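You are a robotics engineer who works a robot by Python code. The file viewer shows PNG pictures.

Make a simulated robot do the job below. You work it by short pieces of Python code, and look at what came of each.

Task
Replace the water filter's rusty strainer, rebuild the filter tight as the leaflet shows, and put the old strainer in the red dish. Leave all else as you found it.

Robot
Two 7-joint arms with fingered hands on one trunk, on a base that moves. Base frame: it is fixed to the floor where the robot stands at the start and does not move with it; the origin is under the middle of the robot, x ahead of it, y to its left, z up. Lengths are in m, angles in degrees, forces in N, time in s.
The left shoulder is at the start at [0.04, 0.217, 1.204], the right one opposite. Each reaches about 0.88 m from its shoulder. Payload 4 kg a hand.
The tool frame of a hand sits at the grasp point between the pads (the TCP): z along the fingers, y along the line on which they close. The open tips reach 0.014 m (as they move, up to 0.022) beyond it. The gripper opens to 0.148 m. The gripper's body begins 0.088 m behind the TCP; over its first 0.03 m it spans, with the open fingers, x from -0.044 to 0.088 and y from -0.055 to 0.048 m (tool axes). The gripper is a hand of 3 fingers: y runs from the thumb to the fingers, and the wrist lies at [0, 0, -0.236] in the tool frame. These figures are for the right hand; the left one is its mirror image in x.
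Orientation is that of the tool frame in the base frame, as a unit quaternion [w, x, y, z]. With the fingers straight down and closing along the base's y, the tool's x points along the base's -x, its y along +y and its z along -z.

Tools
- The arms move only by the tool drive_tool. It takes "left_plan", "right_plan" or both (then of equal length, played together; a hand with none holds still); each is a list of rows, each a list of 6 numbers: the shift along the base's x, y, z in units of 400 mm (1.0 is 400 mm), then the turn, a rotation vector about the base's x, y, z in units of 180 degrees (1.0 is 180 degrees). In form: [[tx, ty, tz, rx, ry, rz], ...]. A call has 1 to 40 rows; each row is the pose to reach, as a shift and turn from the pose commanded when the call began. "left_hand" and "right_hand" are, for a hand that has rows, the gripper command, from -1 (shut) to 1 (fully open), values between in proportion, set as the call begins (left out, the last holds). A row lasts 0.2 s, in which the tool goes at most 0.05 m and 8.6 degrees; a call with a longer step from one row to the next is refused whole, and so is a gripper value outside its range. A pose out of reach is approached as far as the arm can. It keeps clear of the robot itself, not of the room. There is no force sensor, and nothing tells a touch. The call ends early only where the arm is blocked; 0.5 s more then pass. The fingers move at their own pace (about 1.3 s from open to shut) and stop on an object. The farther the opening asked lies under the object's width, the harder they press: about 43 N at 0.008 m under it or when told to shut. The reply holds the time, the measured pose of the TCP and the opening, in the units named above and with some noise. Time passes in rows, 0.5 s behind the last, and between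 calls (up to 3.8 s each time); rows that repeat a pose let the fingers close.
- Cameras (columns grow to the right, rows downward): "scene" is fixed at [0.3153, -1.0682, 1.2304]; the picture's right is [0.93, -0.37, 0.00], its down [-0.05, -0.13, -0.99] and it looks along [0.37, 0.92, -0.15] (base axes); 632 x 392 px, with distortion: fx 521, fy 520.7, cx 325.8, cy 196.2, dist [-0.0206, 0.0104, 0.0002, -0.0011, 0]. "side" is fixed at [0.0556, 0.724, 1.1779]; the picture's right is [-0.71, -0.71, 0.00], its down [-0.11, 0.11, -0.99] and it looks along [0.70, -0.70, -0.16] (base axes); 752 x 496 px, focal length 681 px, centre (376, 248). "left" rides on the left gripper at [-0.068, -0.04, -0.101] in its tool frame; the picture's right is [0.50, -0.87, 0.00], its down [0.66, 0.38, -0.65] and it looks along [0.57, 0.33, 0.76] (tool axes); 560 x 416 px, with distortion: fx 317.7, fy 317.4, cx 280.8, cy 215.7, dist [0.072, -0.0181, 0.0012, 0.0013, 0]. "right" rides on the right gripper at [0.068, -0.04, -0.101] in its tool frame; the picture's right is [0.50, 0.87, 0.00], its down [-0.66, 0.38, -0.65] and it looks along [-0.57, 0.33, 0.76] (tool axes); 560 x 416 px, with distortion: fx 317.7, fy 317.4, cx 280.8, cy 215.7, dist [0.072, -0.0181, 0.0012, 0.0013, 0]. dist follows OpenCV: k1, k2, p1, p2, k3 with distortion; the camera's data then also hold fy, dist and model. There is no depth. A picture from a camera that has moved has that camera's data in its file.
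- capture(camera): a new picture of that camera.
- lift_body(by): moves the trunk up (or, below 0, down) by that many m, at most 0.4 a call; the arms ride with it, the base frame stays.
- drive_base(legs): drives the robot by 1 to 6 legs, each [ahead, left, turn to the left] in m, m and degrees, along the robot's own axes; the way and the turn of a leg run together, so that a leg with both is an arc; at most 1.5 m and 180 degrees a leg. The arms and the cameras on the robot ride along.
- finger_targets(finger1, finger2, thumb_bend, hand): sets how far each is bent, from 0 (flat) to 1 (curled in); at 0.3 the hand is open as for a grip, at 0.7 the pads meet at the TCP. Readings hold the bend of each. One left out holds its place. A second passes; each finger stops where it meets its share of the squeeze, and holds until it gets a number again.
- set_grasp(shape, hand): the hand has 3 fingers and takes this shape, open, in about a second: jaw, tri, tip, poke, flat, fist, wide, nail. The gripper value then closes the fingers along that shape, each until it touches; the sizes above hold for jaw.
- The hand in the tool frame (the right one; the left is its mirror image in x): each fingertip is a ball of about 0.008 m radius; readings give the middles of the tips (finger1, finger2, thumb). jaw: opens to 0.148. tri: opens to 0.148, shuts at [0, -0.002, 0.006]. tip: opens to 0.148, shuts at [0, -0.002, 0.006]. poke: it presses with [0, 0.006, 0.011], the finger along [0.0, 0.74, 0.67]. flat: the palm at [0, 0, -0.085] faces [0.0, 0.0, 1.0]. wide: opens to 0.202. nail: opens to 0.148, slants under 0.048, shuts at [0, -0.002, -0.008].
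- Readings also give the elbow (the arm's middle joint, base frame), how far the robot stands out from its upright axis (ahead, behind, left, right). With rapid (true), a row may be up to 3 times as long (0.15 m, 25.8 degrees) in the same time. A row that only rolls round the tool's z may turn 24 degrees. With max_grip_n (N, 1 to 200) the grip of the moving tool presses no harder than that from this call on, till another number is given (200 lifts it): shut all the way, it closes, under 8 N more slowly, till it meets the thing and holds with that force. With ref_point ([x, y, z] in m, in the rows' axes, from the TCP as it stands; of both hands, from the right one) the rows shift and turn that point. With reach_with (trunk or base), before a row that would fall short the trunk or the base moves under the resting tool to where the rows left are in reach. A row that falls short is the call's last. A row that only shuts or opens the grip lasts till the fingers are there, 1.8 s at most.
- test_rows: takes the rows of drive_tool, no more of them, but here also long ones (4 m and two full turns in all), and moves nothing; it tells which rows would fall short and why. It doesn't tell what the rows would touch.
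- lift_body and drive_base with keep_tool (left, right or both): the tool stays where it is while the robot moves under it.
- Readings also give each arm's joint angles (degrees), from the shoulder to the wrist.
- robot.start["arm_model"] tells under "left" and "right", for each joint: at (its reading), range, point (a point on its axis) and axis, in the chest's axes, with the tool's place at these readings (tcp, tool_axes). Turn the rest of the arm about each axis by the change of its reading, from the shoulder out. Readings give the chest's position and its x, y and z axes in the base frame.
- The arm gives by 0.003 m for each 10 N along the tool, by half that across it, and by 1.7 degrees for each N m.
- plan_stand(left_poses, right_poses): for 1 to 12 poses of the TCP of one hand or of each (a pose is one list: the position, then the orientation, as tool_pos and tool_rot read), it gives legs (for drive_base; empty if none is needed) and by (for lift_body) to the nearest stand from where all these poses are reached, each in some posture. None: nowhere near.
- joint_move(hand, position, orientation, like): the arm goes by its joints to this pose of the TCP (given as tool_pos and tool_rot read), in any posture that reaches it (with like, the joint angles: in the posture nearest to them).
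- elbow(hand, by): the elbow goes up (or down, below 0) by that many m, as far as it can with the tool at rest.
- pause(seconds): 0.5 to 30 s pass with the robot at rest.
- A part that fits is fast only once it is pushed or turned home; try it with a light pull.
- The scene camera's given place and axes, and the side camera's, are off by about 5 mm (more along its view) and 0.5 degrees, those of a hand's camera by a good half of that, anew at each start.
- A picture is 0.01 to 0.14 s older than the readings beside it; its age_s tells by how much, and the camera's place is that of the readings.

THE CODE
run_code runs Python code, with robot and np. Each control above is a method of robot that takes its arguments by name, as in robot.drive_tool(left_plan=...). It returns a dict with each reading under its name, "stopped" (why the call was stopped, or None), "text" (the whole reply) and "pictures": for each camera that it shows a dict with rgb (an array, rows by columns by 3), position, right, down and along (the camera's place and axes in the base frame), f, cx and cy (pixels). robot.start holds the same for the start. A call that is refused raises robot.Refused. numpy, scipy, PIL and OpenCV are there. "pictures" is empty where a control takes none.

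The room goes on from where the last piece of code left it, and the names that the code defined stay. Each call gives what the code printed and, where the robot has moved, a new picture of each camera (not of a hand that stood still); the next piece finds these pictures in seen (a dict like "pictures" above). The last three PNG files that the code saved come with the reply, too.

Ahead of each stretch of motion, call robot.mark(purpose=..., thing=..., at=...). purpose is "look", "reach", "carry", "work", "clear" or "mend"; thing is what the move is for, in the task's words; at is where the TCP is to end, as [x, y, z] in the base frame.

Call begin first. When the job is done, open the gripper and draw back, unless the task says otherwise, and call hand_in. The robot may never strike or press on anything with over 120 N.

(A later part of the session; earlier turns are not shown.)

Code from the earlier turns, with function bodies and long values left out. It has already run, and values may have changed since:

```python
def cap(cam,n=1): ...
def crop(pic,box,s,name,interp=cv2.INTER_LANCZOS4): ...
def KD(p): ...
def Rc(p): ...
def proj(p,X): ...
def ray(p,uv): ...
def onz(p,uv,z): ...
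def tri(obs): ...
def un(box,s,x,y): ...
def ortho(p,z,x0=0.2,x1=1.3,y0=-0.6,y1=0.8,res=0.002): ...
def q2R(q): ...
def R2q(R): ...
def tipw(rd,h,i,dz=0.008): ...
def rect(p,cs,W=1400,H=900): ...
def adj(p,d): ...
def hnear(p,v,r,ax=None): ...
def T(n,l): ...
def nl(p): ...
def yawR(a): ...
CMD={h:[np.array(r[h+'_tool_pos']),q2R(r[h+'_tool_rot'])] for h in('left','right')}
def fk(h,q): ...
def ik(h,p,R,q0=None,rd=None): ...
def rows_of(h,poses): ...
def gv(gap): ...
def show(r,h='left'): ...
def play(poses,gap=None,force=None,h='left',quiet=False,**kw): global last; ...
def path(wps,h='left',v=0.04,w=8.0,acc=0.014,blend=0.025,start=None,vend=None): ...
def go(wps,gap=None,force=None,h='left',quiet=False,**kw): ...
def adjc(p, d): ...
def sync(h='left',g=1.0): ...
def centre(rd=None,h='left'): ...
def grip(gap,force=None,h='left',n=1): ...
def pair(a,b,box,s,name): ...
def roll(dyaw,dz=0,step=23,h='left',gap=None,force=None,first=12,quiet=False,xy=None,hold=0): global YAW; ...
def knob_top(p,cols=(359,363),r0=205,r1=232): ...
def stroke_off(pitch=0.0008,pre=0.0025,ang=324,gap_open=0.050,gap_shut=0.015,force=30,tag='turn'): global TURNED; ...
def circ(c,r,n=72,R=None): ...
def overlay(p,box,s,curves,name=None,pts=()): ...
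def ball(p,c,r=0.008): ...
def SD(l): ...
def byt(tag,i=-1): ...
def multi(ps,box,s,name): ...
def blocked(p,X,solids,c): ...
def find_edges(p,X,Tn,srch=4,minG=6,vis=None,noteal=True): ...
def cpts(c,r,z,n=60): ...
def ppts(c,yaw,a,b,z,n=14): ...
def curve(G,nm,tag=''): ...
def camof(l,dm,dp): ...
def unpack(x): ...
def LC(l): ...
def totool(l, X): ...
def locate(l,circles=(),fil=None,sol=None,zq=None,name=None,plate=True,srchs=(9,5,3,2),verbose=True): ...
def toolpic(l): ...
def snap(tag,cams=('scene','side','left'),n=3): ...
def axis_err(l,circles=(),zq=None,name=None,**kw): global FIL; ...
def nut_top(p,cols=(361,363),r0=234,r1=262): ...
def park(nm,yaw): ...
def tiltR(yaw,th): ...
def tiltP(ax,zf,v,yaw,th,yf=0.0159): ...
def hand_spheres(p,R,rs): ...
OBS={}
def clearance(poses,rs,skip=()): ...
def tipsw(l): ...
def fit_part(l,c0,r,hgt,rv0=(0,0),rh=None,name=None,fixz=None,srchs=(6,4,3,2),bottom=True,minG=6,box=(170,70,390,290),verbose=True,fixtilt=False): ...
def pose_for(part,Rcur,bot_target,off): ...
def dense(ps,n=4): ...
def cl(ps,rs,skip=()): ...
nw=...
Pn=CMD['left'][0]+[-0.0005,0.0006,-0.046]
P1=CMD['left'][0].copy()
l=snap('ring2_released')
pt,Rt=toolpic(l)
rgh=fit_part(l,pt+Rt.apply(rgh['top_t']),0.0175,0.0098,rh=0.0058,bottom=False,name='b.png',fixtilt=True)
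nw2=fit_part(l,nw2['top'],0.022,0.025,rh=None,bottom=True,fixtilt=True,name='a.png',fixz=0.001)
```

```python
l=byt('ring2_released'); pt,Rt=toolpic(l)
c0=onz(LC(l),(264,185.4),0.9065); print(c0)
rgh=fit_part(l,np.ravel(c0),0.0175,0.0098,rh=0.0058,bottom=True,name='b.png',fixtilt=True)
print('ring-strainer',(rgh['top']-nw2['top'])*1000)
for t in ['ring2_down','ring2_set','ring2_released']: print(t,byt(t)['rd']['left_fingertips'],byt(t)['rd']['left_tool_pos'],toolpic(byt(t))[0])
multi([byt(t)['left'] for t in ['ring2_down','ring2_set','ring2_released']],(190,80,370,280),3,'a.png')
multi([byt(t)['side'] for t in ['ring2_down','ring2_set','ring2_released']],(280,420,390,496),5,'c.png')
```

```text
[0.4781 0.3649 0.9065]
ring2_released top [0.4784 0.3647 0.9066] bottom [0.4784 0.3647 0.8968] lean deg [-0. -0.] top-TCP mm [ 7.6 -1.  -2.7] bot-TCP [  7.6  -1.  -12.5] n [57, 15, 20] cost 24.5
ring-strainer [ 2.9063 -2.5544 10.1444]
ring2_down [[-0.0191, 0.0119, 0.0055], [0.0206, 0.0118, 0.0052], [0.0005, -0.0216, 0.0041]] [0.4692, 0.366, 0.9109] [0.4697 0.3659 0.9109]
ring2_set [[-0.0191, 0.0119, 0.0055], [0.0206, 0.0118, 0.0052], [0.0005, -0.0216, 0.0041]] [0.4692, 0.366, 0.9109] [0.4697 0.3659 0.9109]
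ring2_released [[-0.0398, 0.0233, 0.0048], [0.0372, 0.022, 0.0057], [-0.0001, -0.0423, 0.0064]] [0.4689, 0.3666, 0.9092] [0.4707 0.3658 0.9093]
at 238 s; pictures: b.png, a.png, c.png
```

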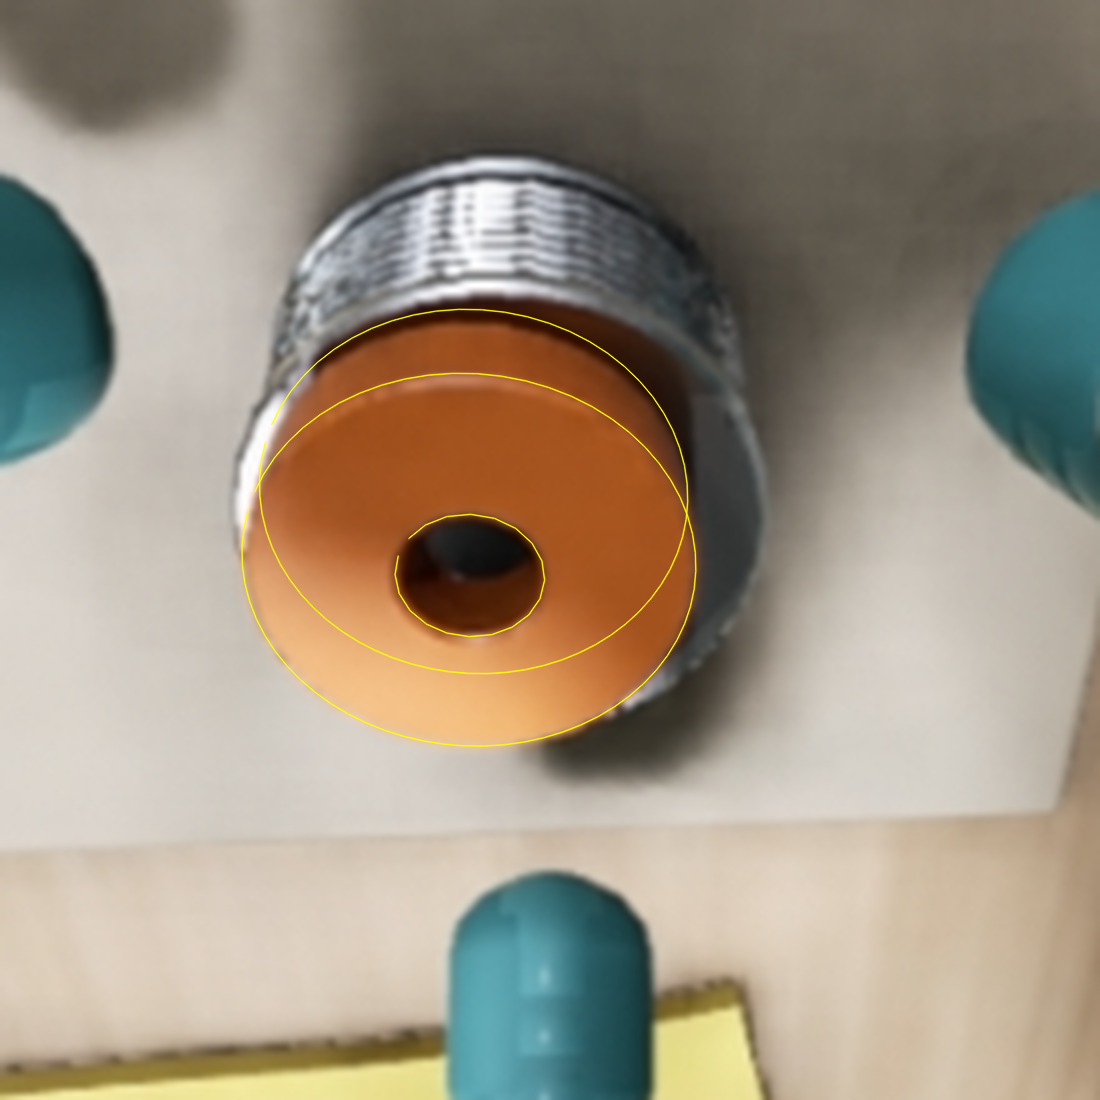

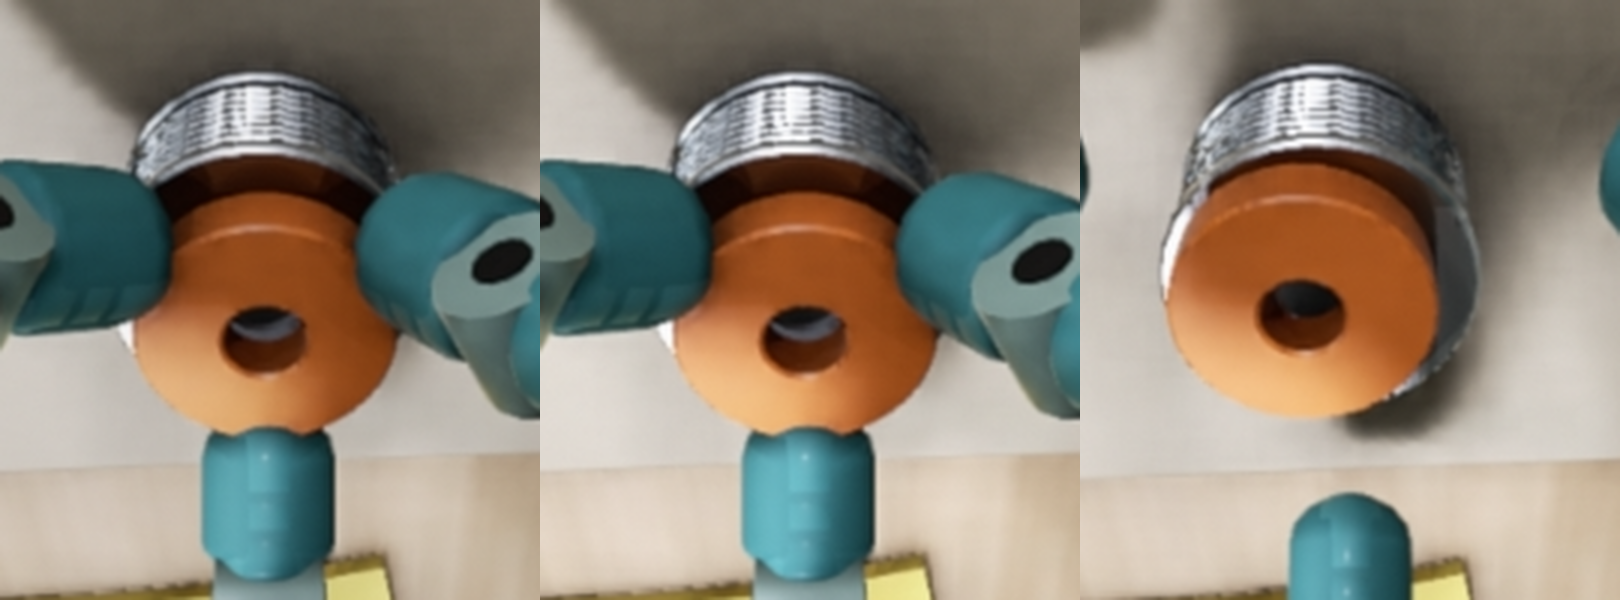

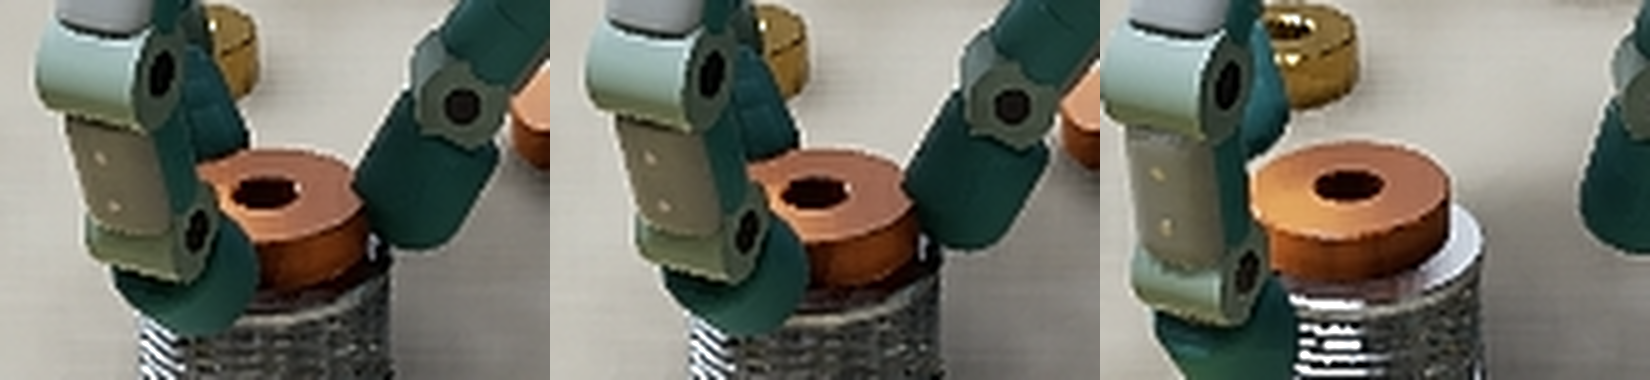

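```python
P1=CMD['left'][0]+[0.0040,0.0008,0.0035]
robot.mark(purpose='mend',thing='lower orange ring, off centre on the new strainer',at=[float(a) for a in P1])
r=play([(P1,yawR(-40))])
l=snap('mend0'); pt,Rt=toolpic(l); print(pt-CMD['left'][0])
rgh=fit_part(l,rgh['top'],0.0175,0.0098,rh=0.0058,bottom=False,name='b.png',fixtilt=True)
nw2=fit_part(l,nw2['top'],0.022,0.025,rh=None,bottom=True,fixtilt=True,name='a.png',fixz=0.001)
```

```text
t 238.5 stop None pos [0.4733 0.3671 0.9113] err mm [-0.5 -1.1  0.6] rot err [-0.  -0.1  0.1] gap 0.072 bend [0.5, 0.51, 0.51]
  q [106.0, 75.7, -120.2, 129.1, -123.4, 90.7, -103.3] tips [[-0.0376, 0.0229, 0.0062], [0.0372, 0.022, 0.0057], [-0.0001, -0.0423, 0.0064]]
[ 0.0009 -0.0021  0.0007]
mend0 top [0.4787 0.3638 0.906 ] bottom [0.4787 0.3638 0.8962] lean deg [-0. -0.] top-TCP mm [ 4.  -2.2 -5.4] bot-TCP [  4.   -2.2 -15.2] n [53, 20] cost 9.8
mend0 top [0.4761 0.3658 0.897 ] bottom [0.4761 0.3658 0.872 ] lean deg [-0.  0.] top-TCP mm [  1.4  -0.2 -14.4] bot-TCP [  1.4  -0.2 -39.4] n [60, 15] cost 37.3
at 238 s; pictures: scene, left, side, b.png, a.png
```

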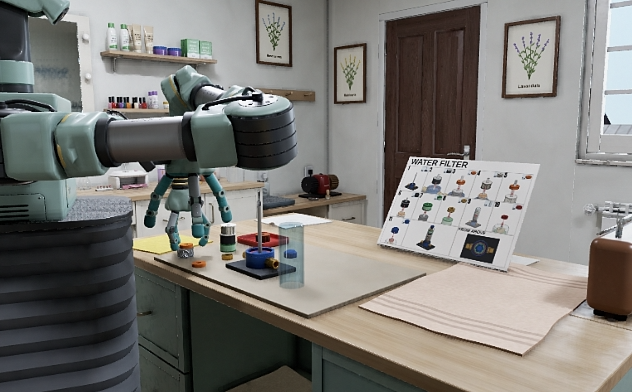

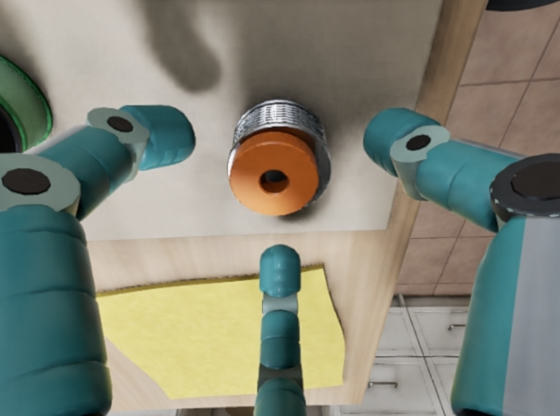

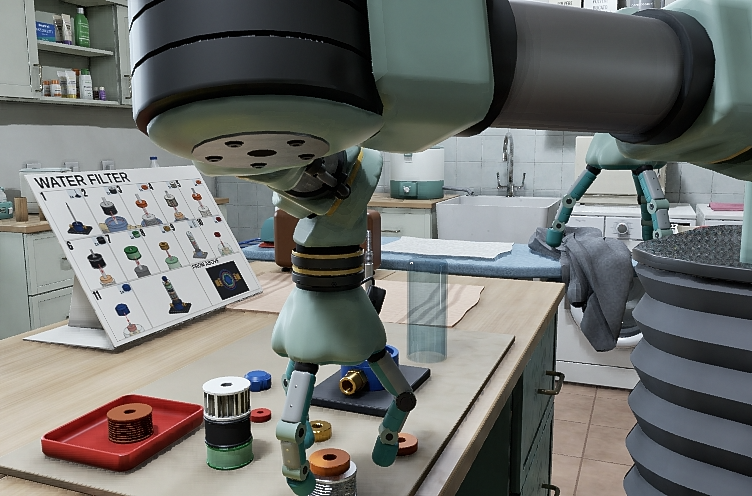

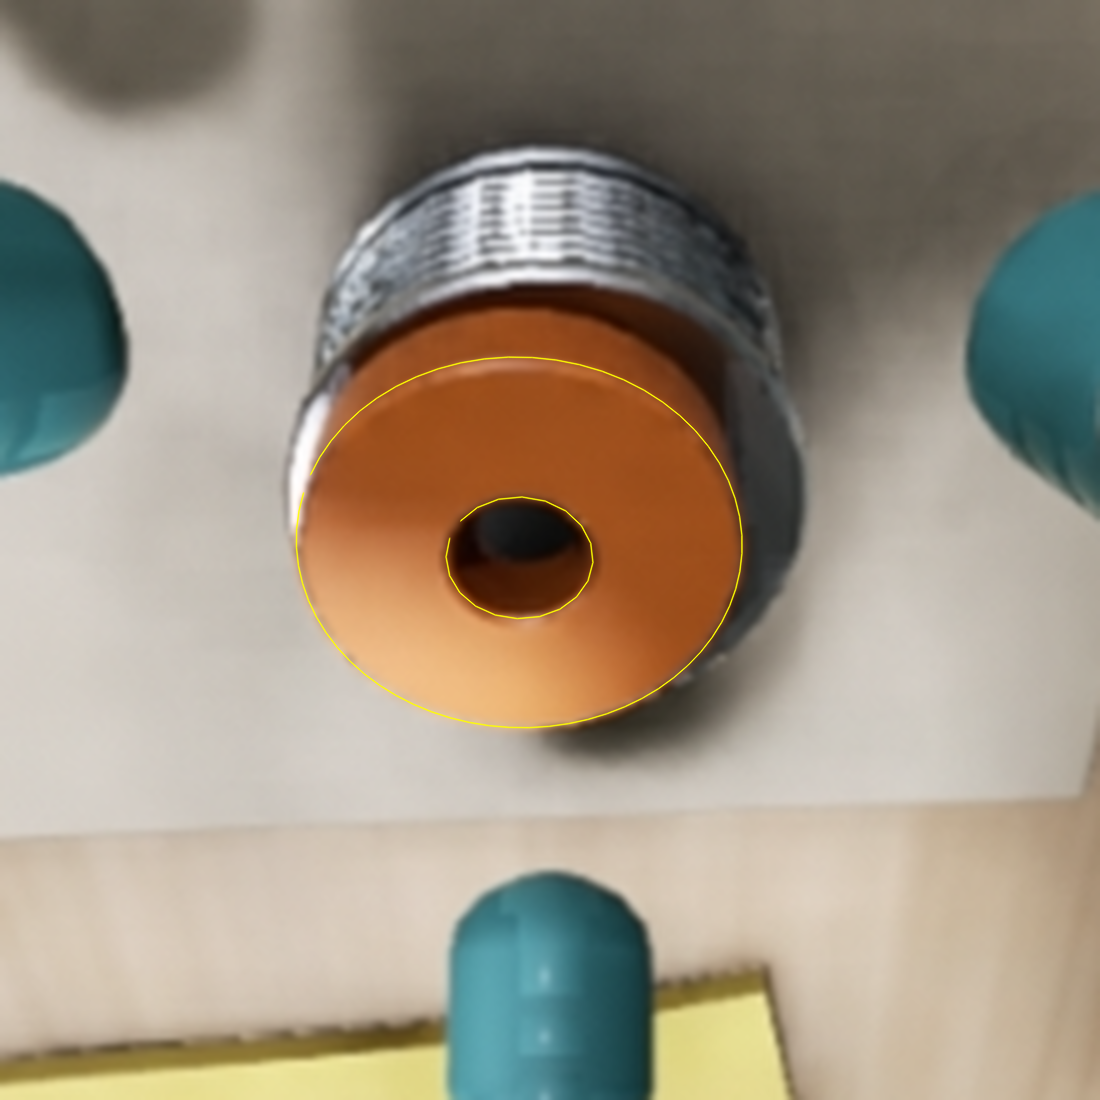

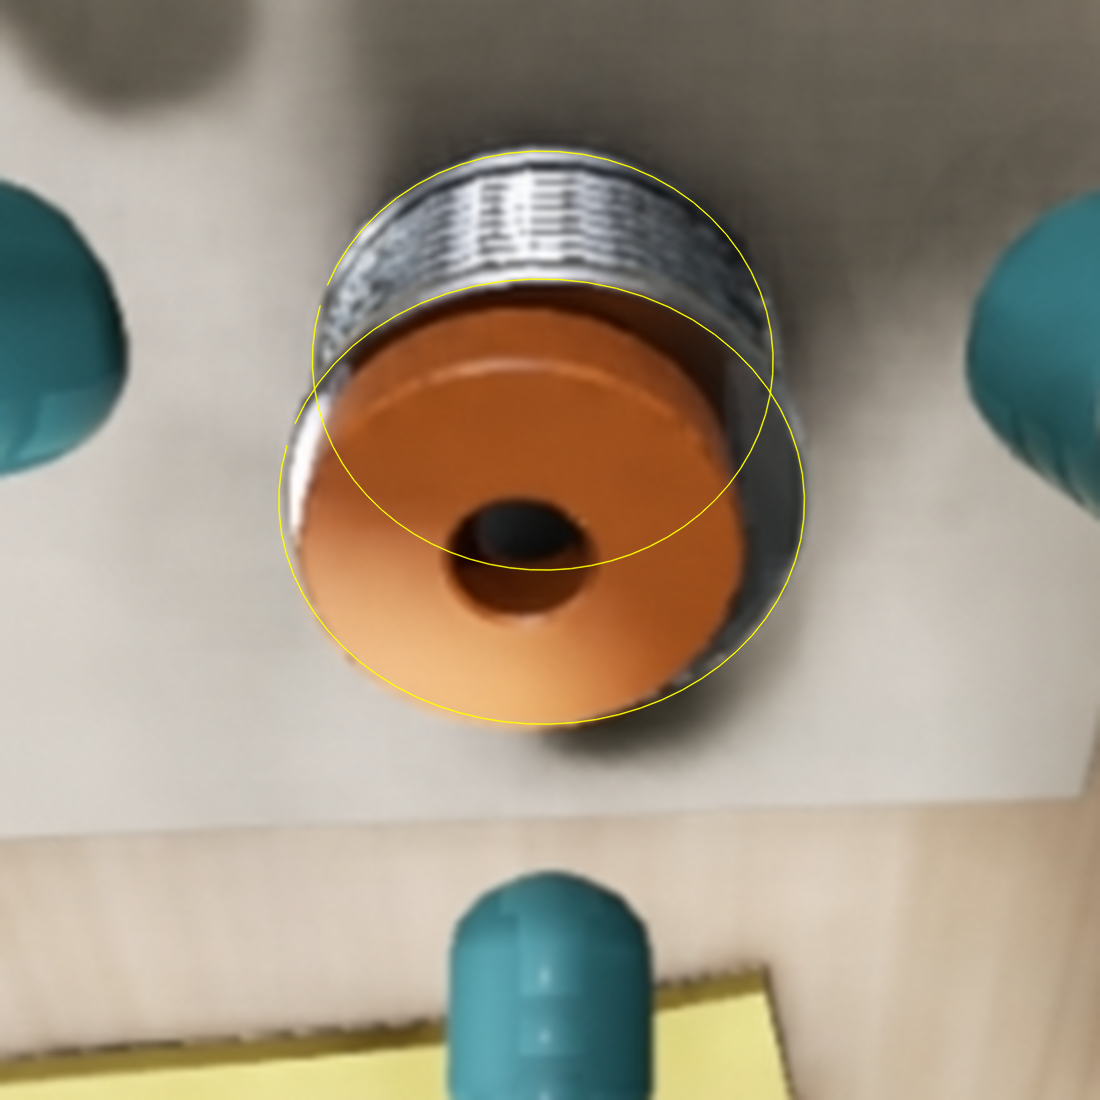

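```python
r=grip(0.030,force=6)
l=snap('mend1'); pt,Rt=toolpic(l); print(pt-CMD['left'][0])
rgh=fit_part(l,pt+[0.001,0.0,-0.0054],0.0175,0.0098,rh=0.0058,bottom=False,name='b.png',fixtilt=True)
nw2=fit_part(l,nw2['top'],0.022,0.025,rh=None,bottom=True,fixtilt=True,name='a.png',fixz=0.001)
crop(l['side'],(280,400,390,496),8,'c.png')
```

```text
t 240.3 stop None pos [0.4734 0.3672 0.9116] err mm [-0.4 -1.   0.9] rot err [ 0.1 -0.1  0.1] gap 0.0332 bend [0.61, 0.62, 0.61]
  q [106.1, 75.7, -120.1, 129.1, -123.5, 90.8, -103.3] tips [[-0.0213, 0.0121, 0.0052], [0.0199, 0.0114, 0.0054], [-0.0002, -0.0244, 0.006]]
[ 0.001  -0.0022  0.0009]
mend1 top [0.4757 0.3648 0.9056] bottom [0.4757 0.3648 0.8958] lean deg [-0. -0.] top-TCP mm [ 0.9 -1.2 -5.9] bot-TCP [  0.9  -1.2 -15.7] n [40, 20] cost 9.4
mend1 top [0.476  0.3647 0.8994] bottom [0.476  0.3647 0.8744] lean deg [-0.  0.] top-TCP mm [  1.2  -1.3 -12.2] bot-TCP [  1.2  -1.3 -37.2] n [35, 16] cost 24.5
at 240 s; pictures: scene, left, side, b.png, a.png, c.png
```

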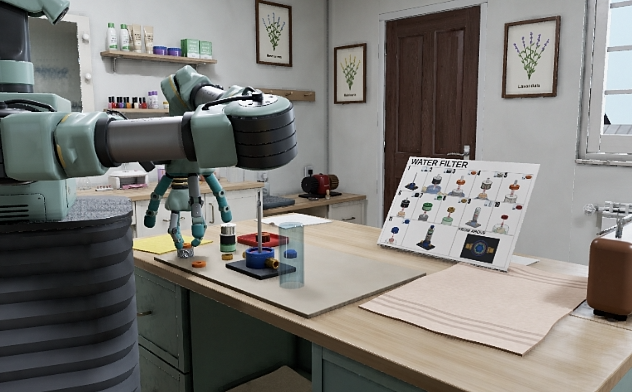

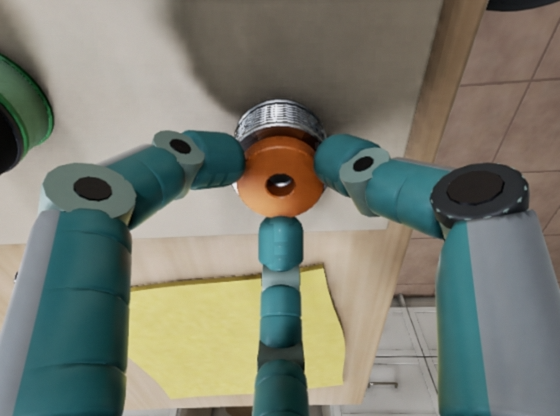

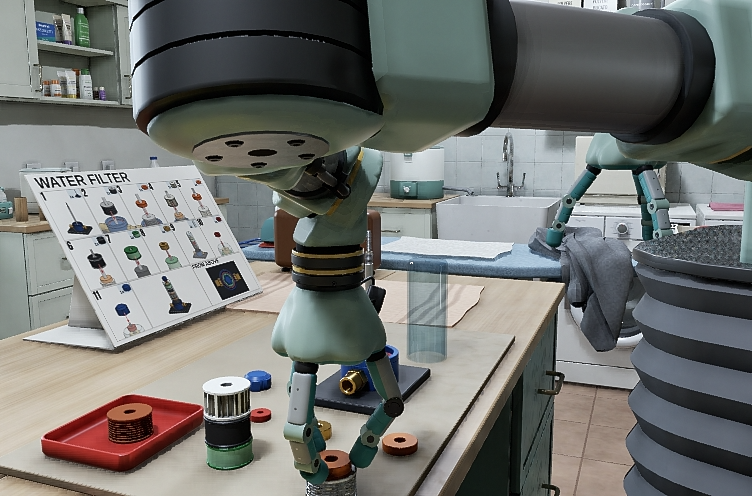

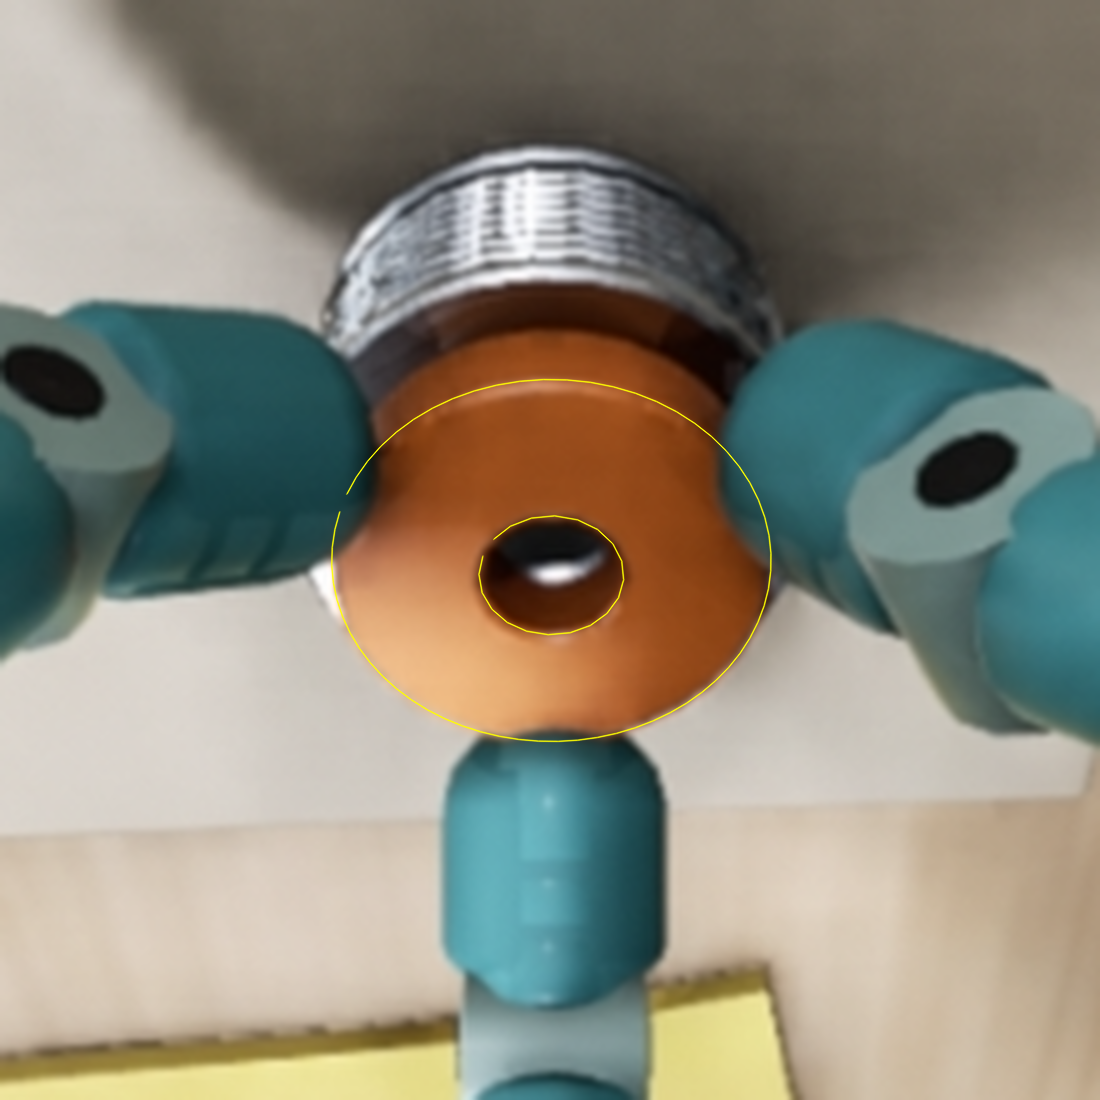

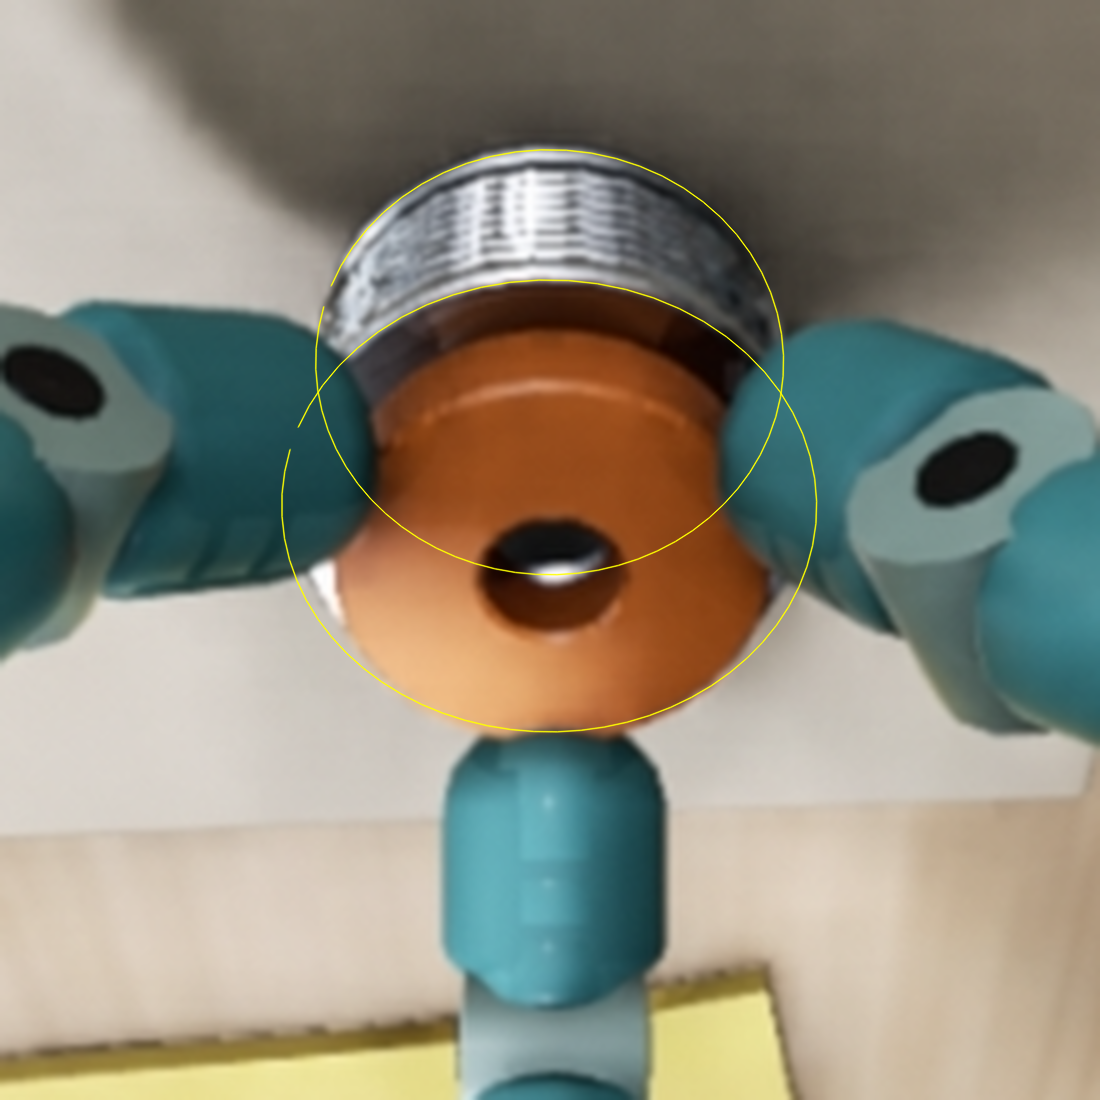

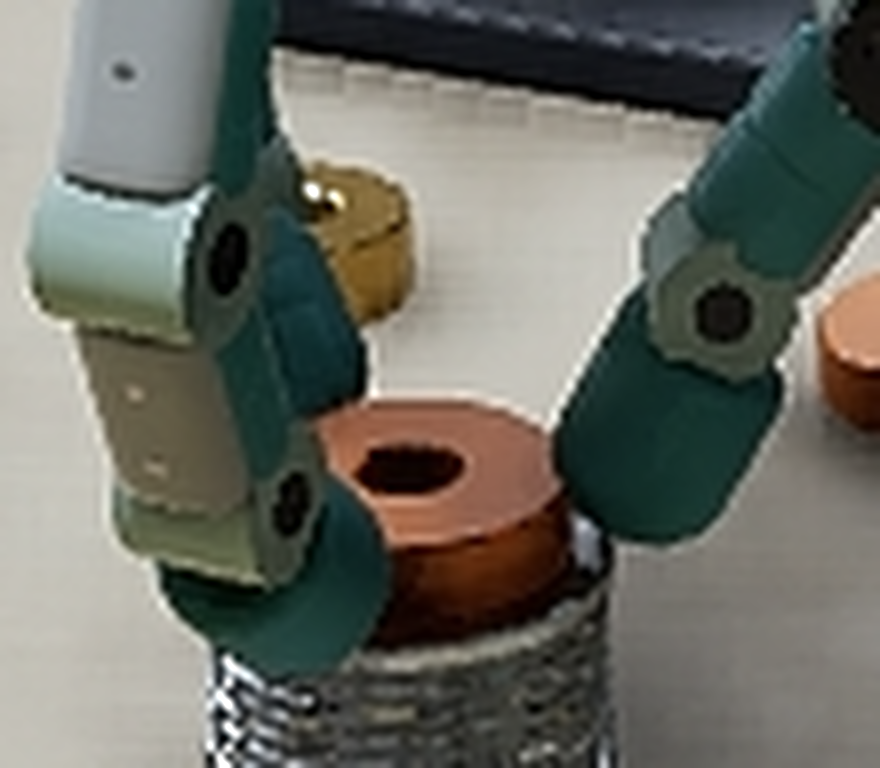

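```python
r=grip(0.072,force=16)
l=snap('mend2'); pt,Rt=toolpic(l)
rgh=fit_part(l,rgh['top'],0.0175,0.0098,rh=0.0058,bottom=False,name='b.png',fixtilt=True)
nw2=fit_part(l,rgh['top']-[0,0,0.0098],0.022,0.025,rh=None,bottom=True,fixtilt=True,fixz=0.0002)
top=nw2['top']-pt+CMD['left'][0]   # strainer top in commanded coordinates
R9=tiltR(-40,9); Pg=top+[0,0,-0.0058]-R9.apply([0,0.0108,0.009]); print(Pg)
OBS['new']=(top[:2],0.022,top[2])
robot.mark(purpose='reach',thing='new strainer',at=[float(a) for a in Pg])
ps=path([(Pg,R9)],v=0.012,acc=0.006,w=5); print(len(ps),cl(ps,[0.044]*3))
r=play(ps)
l=snap('pre_new'); pt,Rt=toolpic(l); print(pt-CMD['left'][0])
rgh=fit_part(l,rgh['top'],0.0175,0.0098,rh=0.0058,bottom=False,fixtilt=True)
nw2=fit_part(l,rgh['top']-[0,0,0.0098],0.022,0.025,rh=None,bottom=True,fixtilt=True,fixz=0.0002,name='a.png')
print('top_t',nw2['top_t'],'axis at tip level',nw2['top_t']+nw2['n_t']*(0.009-nw2['top_t'][2])/nw2['n_t'][2]); print(tipsw(l))
```

```text
t 241.6 stop None pos [0.4734 0.3672 0.9114] err mm [-0.4 -1.   0.7] rot err [-0.  -0.1  0.1] gap 0.0712 bend [0.51, 0.51, 0.51]
  q [106.0, 75.7, -120.2, 129.1, -123.5, 90.7, -103.3] tips [[-0.0378, 0.0201, 0.0057], [0.0386, 0.0224, 0.0054], [0.0005, -0.0439, 0.0055]]
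mend2 top [0.4758 0.3648 0.9057] bottom [0.4758 0.3648 0.8959] lean deg [-0. -0.] top-TCP mm [ 1.  -1.3 -5.6] bot-TCP [  1.   -1.3 -15.4] n [58, 20] cost 9.4
mend2 top [0.4756 0.3663 0.8958] bottom [0.4756 0.3663 0.8708] lean deg [-0.1  0. ] top-TCP mm [  0.7   0.2 -15.6] bot-TCP [  0.7   0.2 -40.6] n [50, 17] cost 31.3
[0.4668 0.3591 0.8965]
4 {'mat': (2.4, 11, 'f270'), 'new': (9.0, 11, 'f30')}
t 242.8 stop None pos [0.4671 0.3582 0.8969] err mm [ 0.3 -0.9  0.4] rot err [-0.1  0.   0. ] gap 0.0714 bend [0.51, 0.51, 0.51]
  q [103.1, 72.8, -122.4, 137.2, -138.5, 92.7, -90.4] tips [[-0.0386, 0.0219, 0.0061], [0.0386, 0.0224, 0.0054], [0.0005, -0.0439, 0.0055]]
[ 0.0013 -0.0018  0.0006]
pre_new top [0.4756 0.3649 0.9057] bottom [0.4756 0.3649 0.8959] lean deg [0. 0.] top-TCP mm [7.5 7.6 8.6] bot-TCP [ 7.5  7.6 -1.2] n [59, 19] cost 16.2
pre_new top [0.4756 0.3667 0.8958] bottom [0.4756 0.3667 0.8708] lean deg [-0. -0.] top-TCP mm [ 7.5  9.4 -1.3] bot-TCP [  7.5   9.4 -26.3] n [37, 14] cost 16.8
top_t [0.0003 0.0116 0.0032] axis at tip level [0.0003 0.0107 0.009 ]
[[0.5122 0.3497 0.8945]
 [0.4534 0.3998 0.8952]
 [0.4403 0.3252 0.8849]]
at 243 s; pictures: scene, left, side, b.png, a.png
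```

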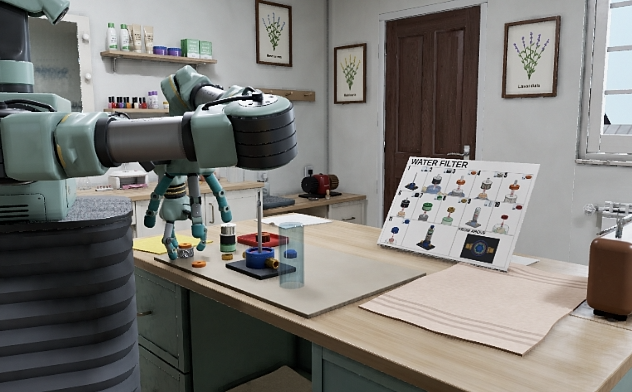

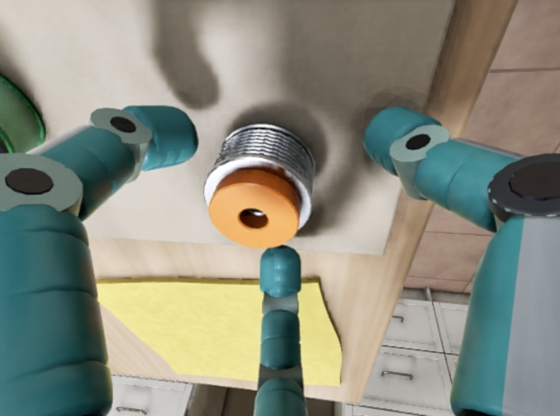

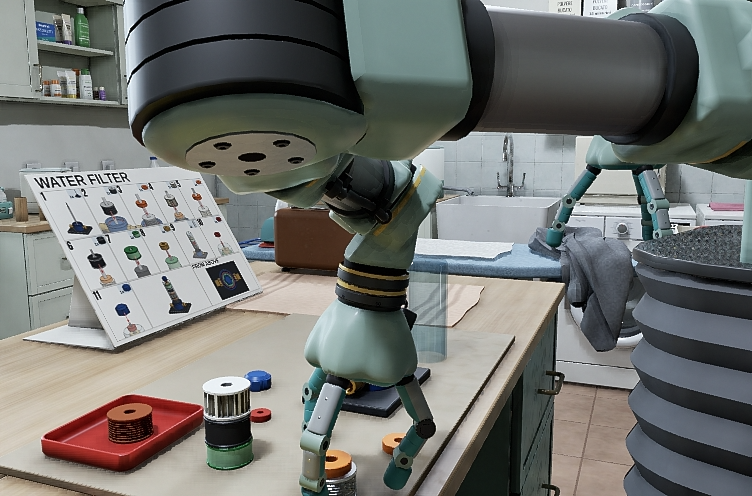

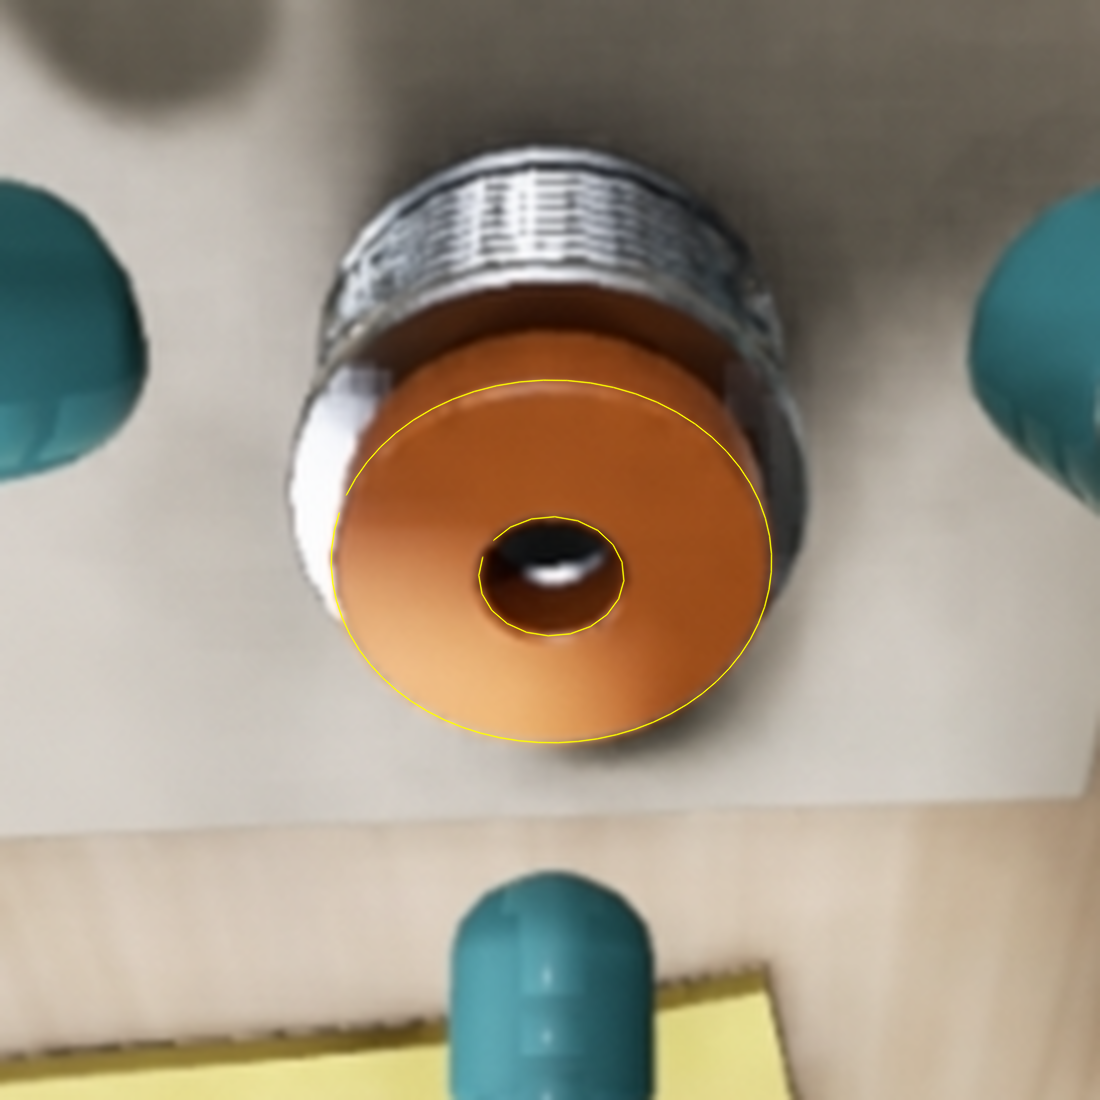

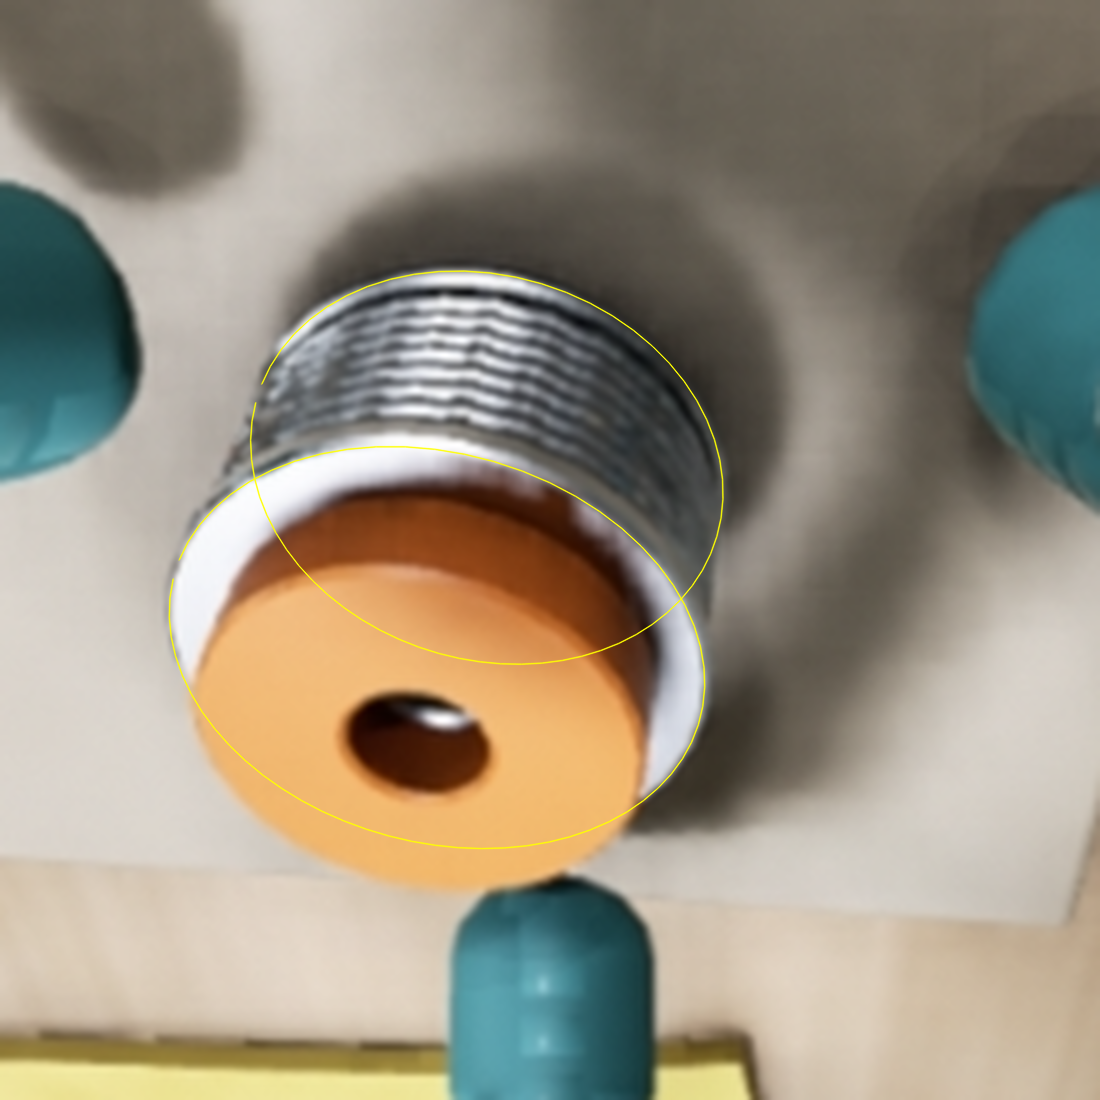

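```python
r=robot.finger_targets(finger1=0.64,finger2=0.64,thumb_bend=0.69,hand='left'); last=r; show(r)
l=snap('grip_new'); pt,Rt=toolpic(l)
rgh=fit_part(l,rgh['top'],0.0175,0.0098,rh=0.0058,bottom=False,name='b.png')
nw3=fit_part(l,rgh['top']-[0,0,0.0098],0.022,0.025,rh=None,bottom=True,fixz=0.0002,name='a.png')
print('top_t',nw3['top_t'],'axis at tip level',nw3['top_t']+nw3['n_t']*(0.009-nw3['top_t'][2])/nw3['n_t'][2])
crop(l['side'],(280,400,420,496),7,'c.png')
```

```text
t 245.0 stop None pos [0.4676 0.3573 0.8972] err mm [ 0.8 -1.8  0.7] rot err [-0.1  0.   0. ] gap 0.0222 bend [0.57, 0.57, 0.68]
  q [102.9, 72.7, -122.4, 137.1, -138.4, 92.6, -90.3] tips [[-0.028, 0.014, 0.0075], [0.0266, 0.014, 0.0083], [0.0002, -0.0113, 0.0053]]
grip_new top [0.4768 0.3635 0.9075] bottom [0.4783 0.3656 0.898 ] lean deg [ -9.1 -12.1] top-TCP mm [10.4  6.3 11.5] bot-TCP [11.9  8.4  2.1] n [32, 2] cost 13.7
grip_new top [0.477  0.3639 0.8978] bottom [0.4772 0.3636 0.8728] lean deg [-0.5  0.7] top-TCP mm [10.6  6.7  1.8] bot-TCP [ 10.8   6.4 -23.1] n [20, 1] cost 9.4
top_t [-0.0038  0.0121  0.    ] axis at tip level [-0.0039  0.0107  0.009 ]
at 245 s; pictures: scene, left, side, b.png, a.png, c.png
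```

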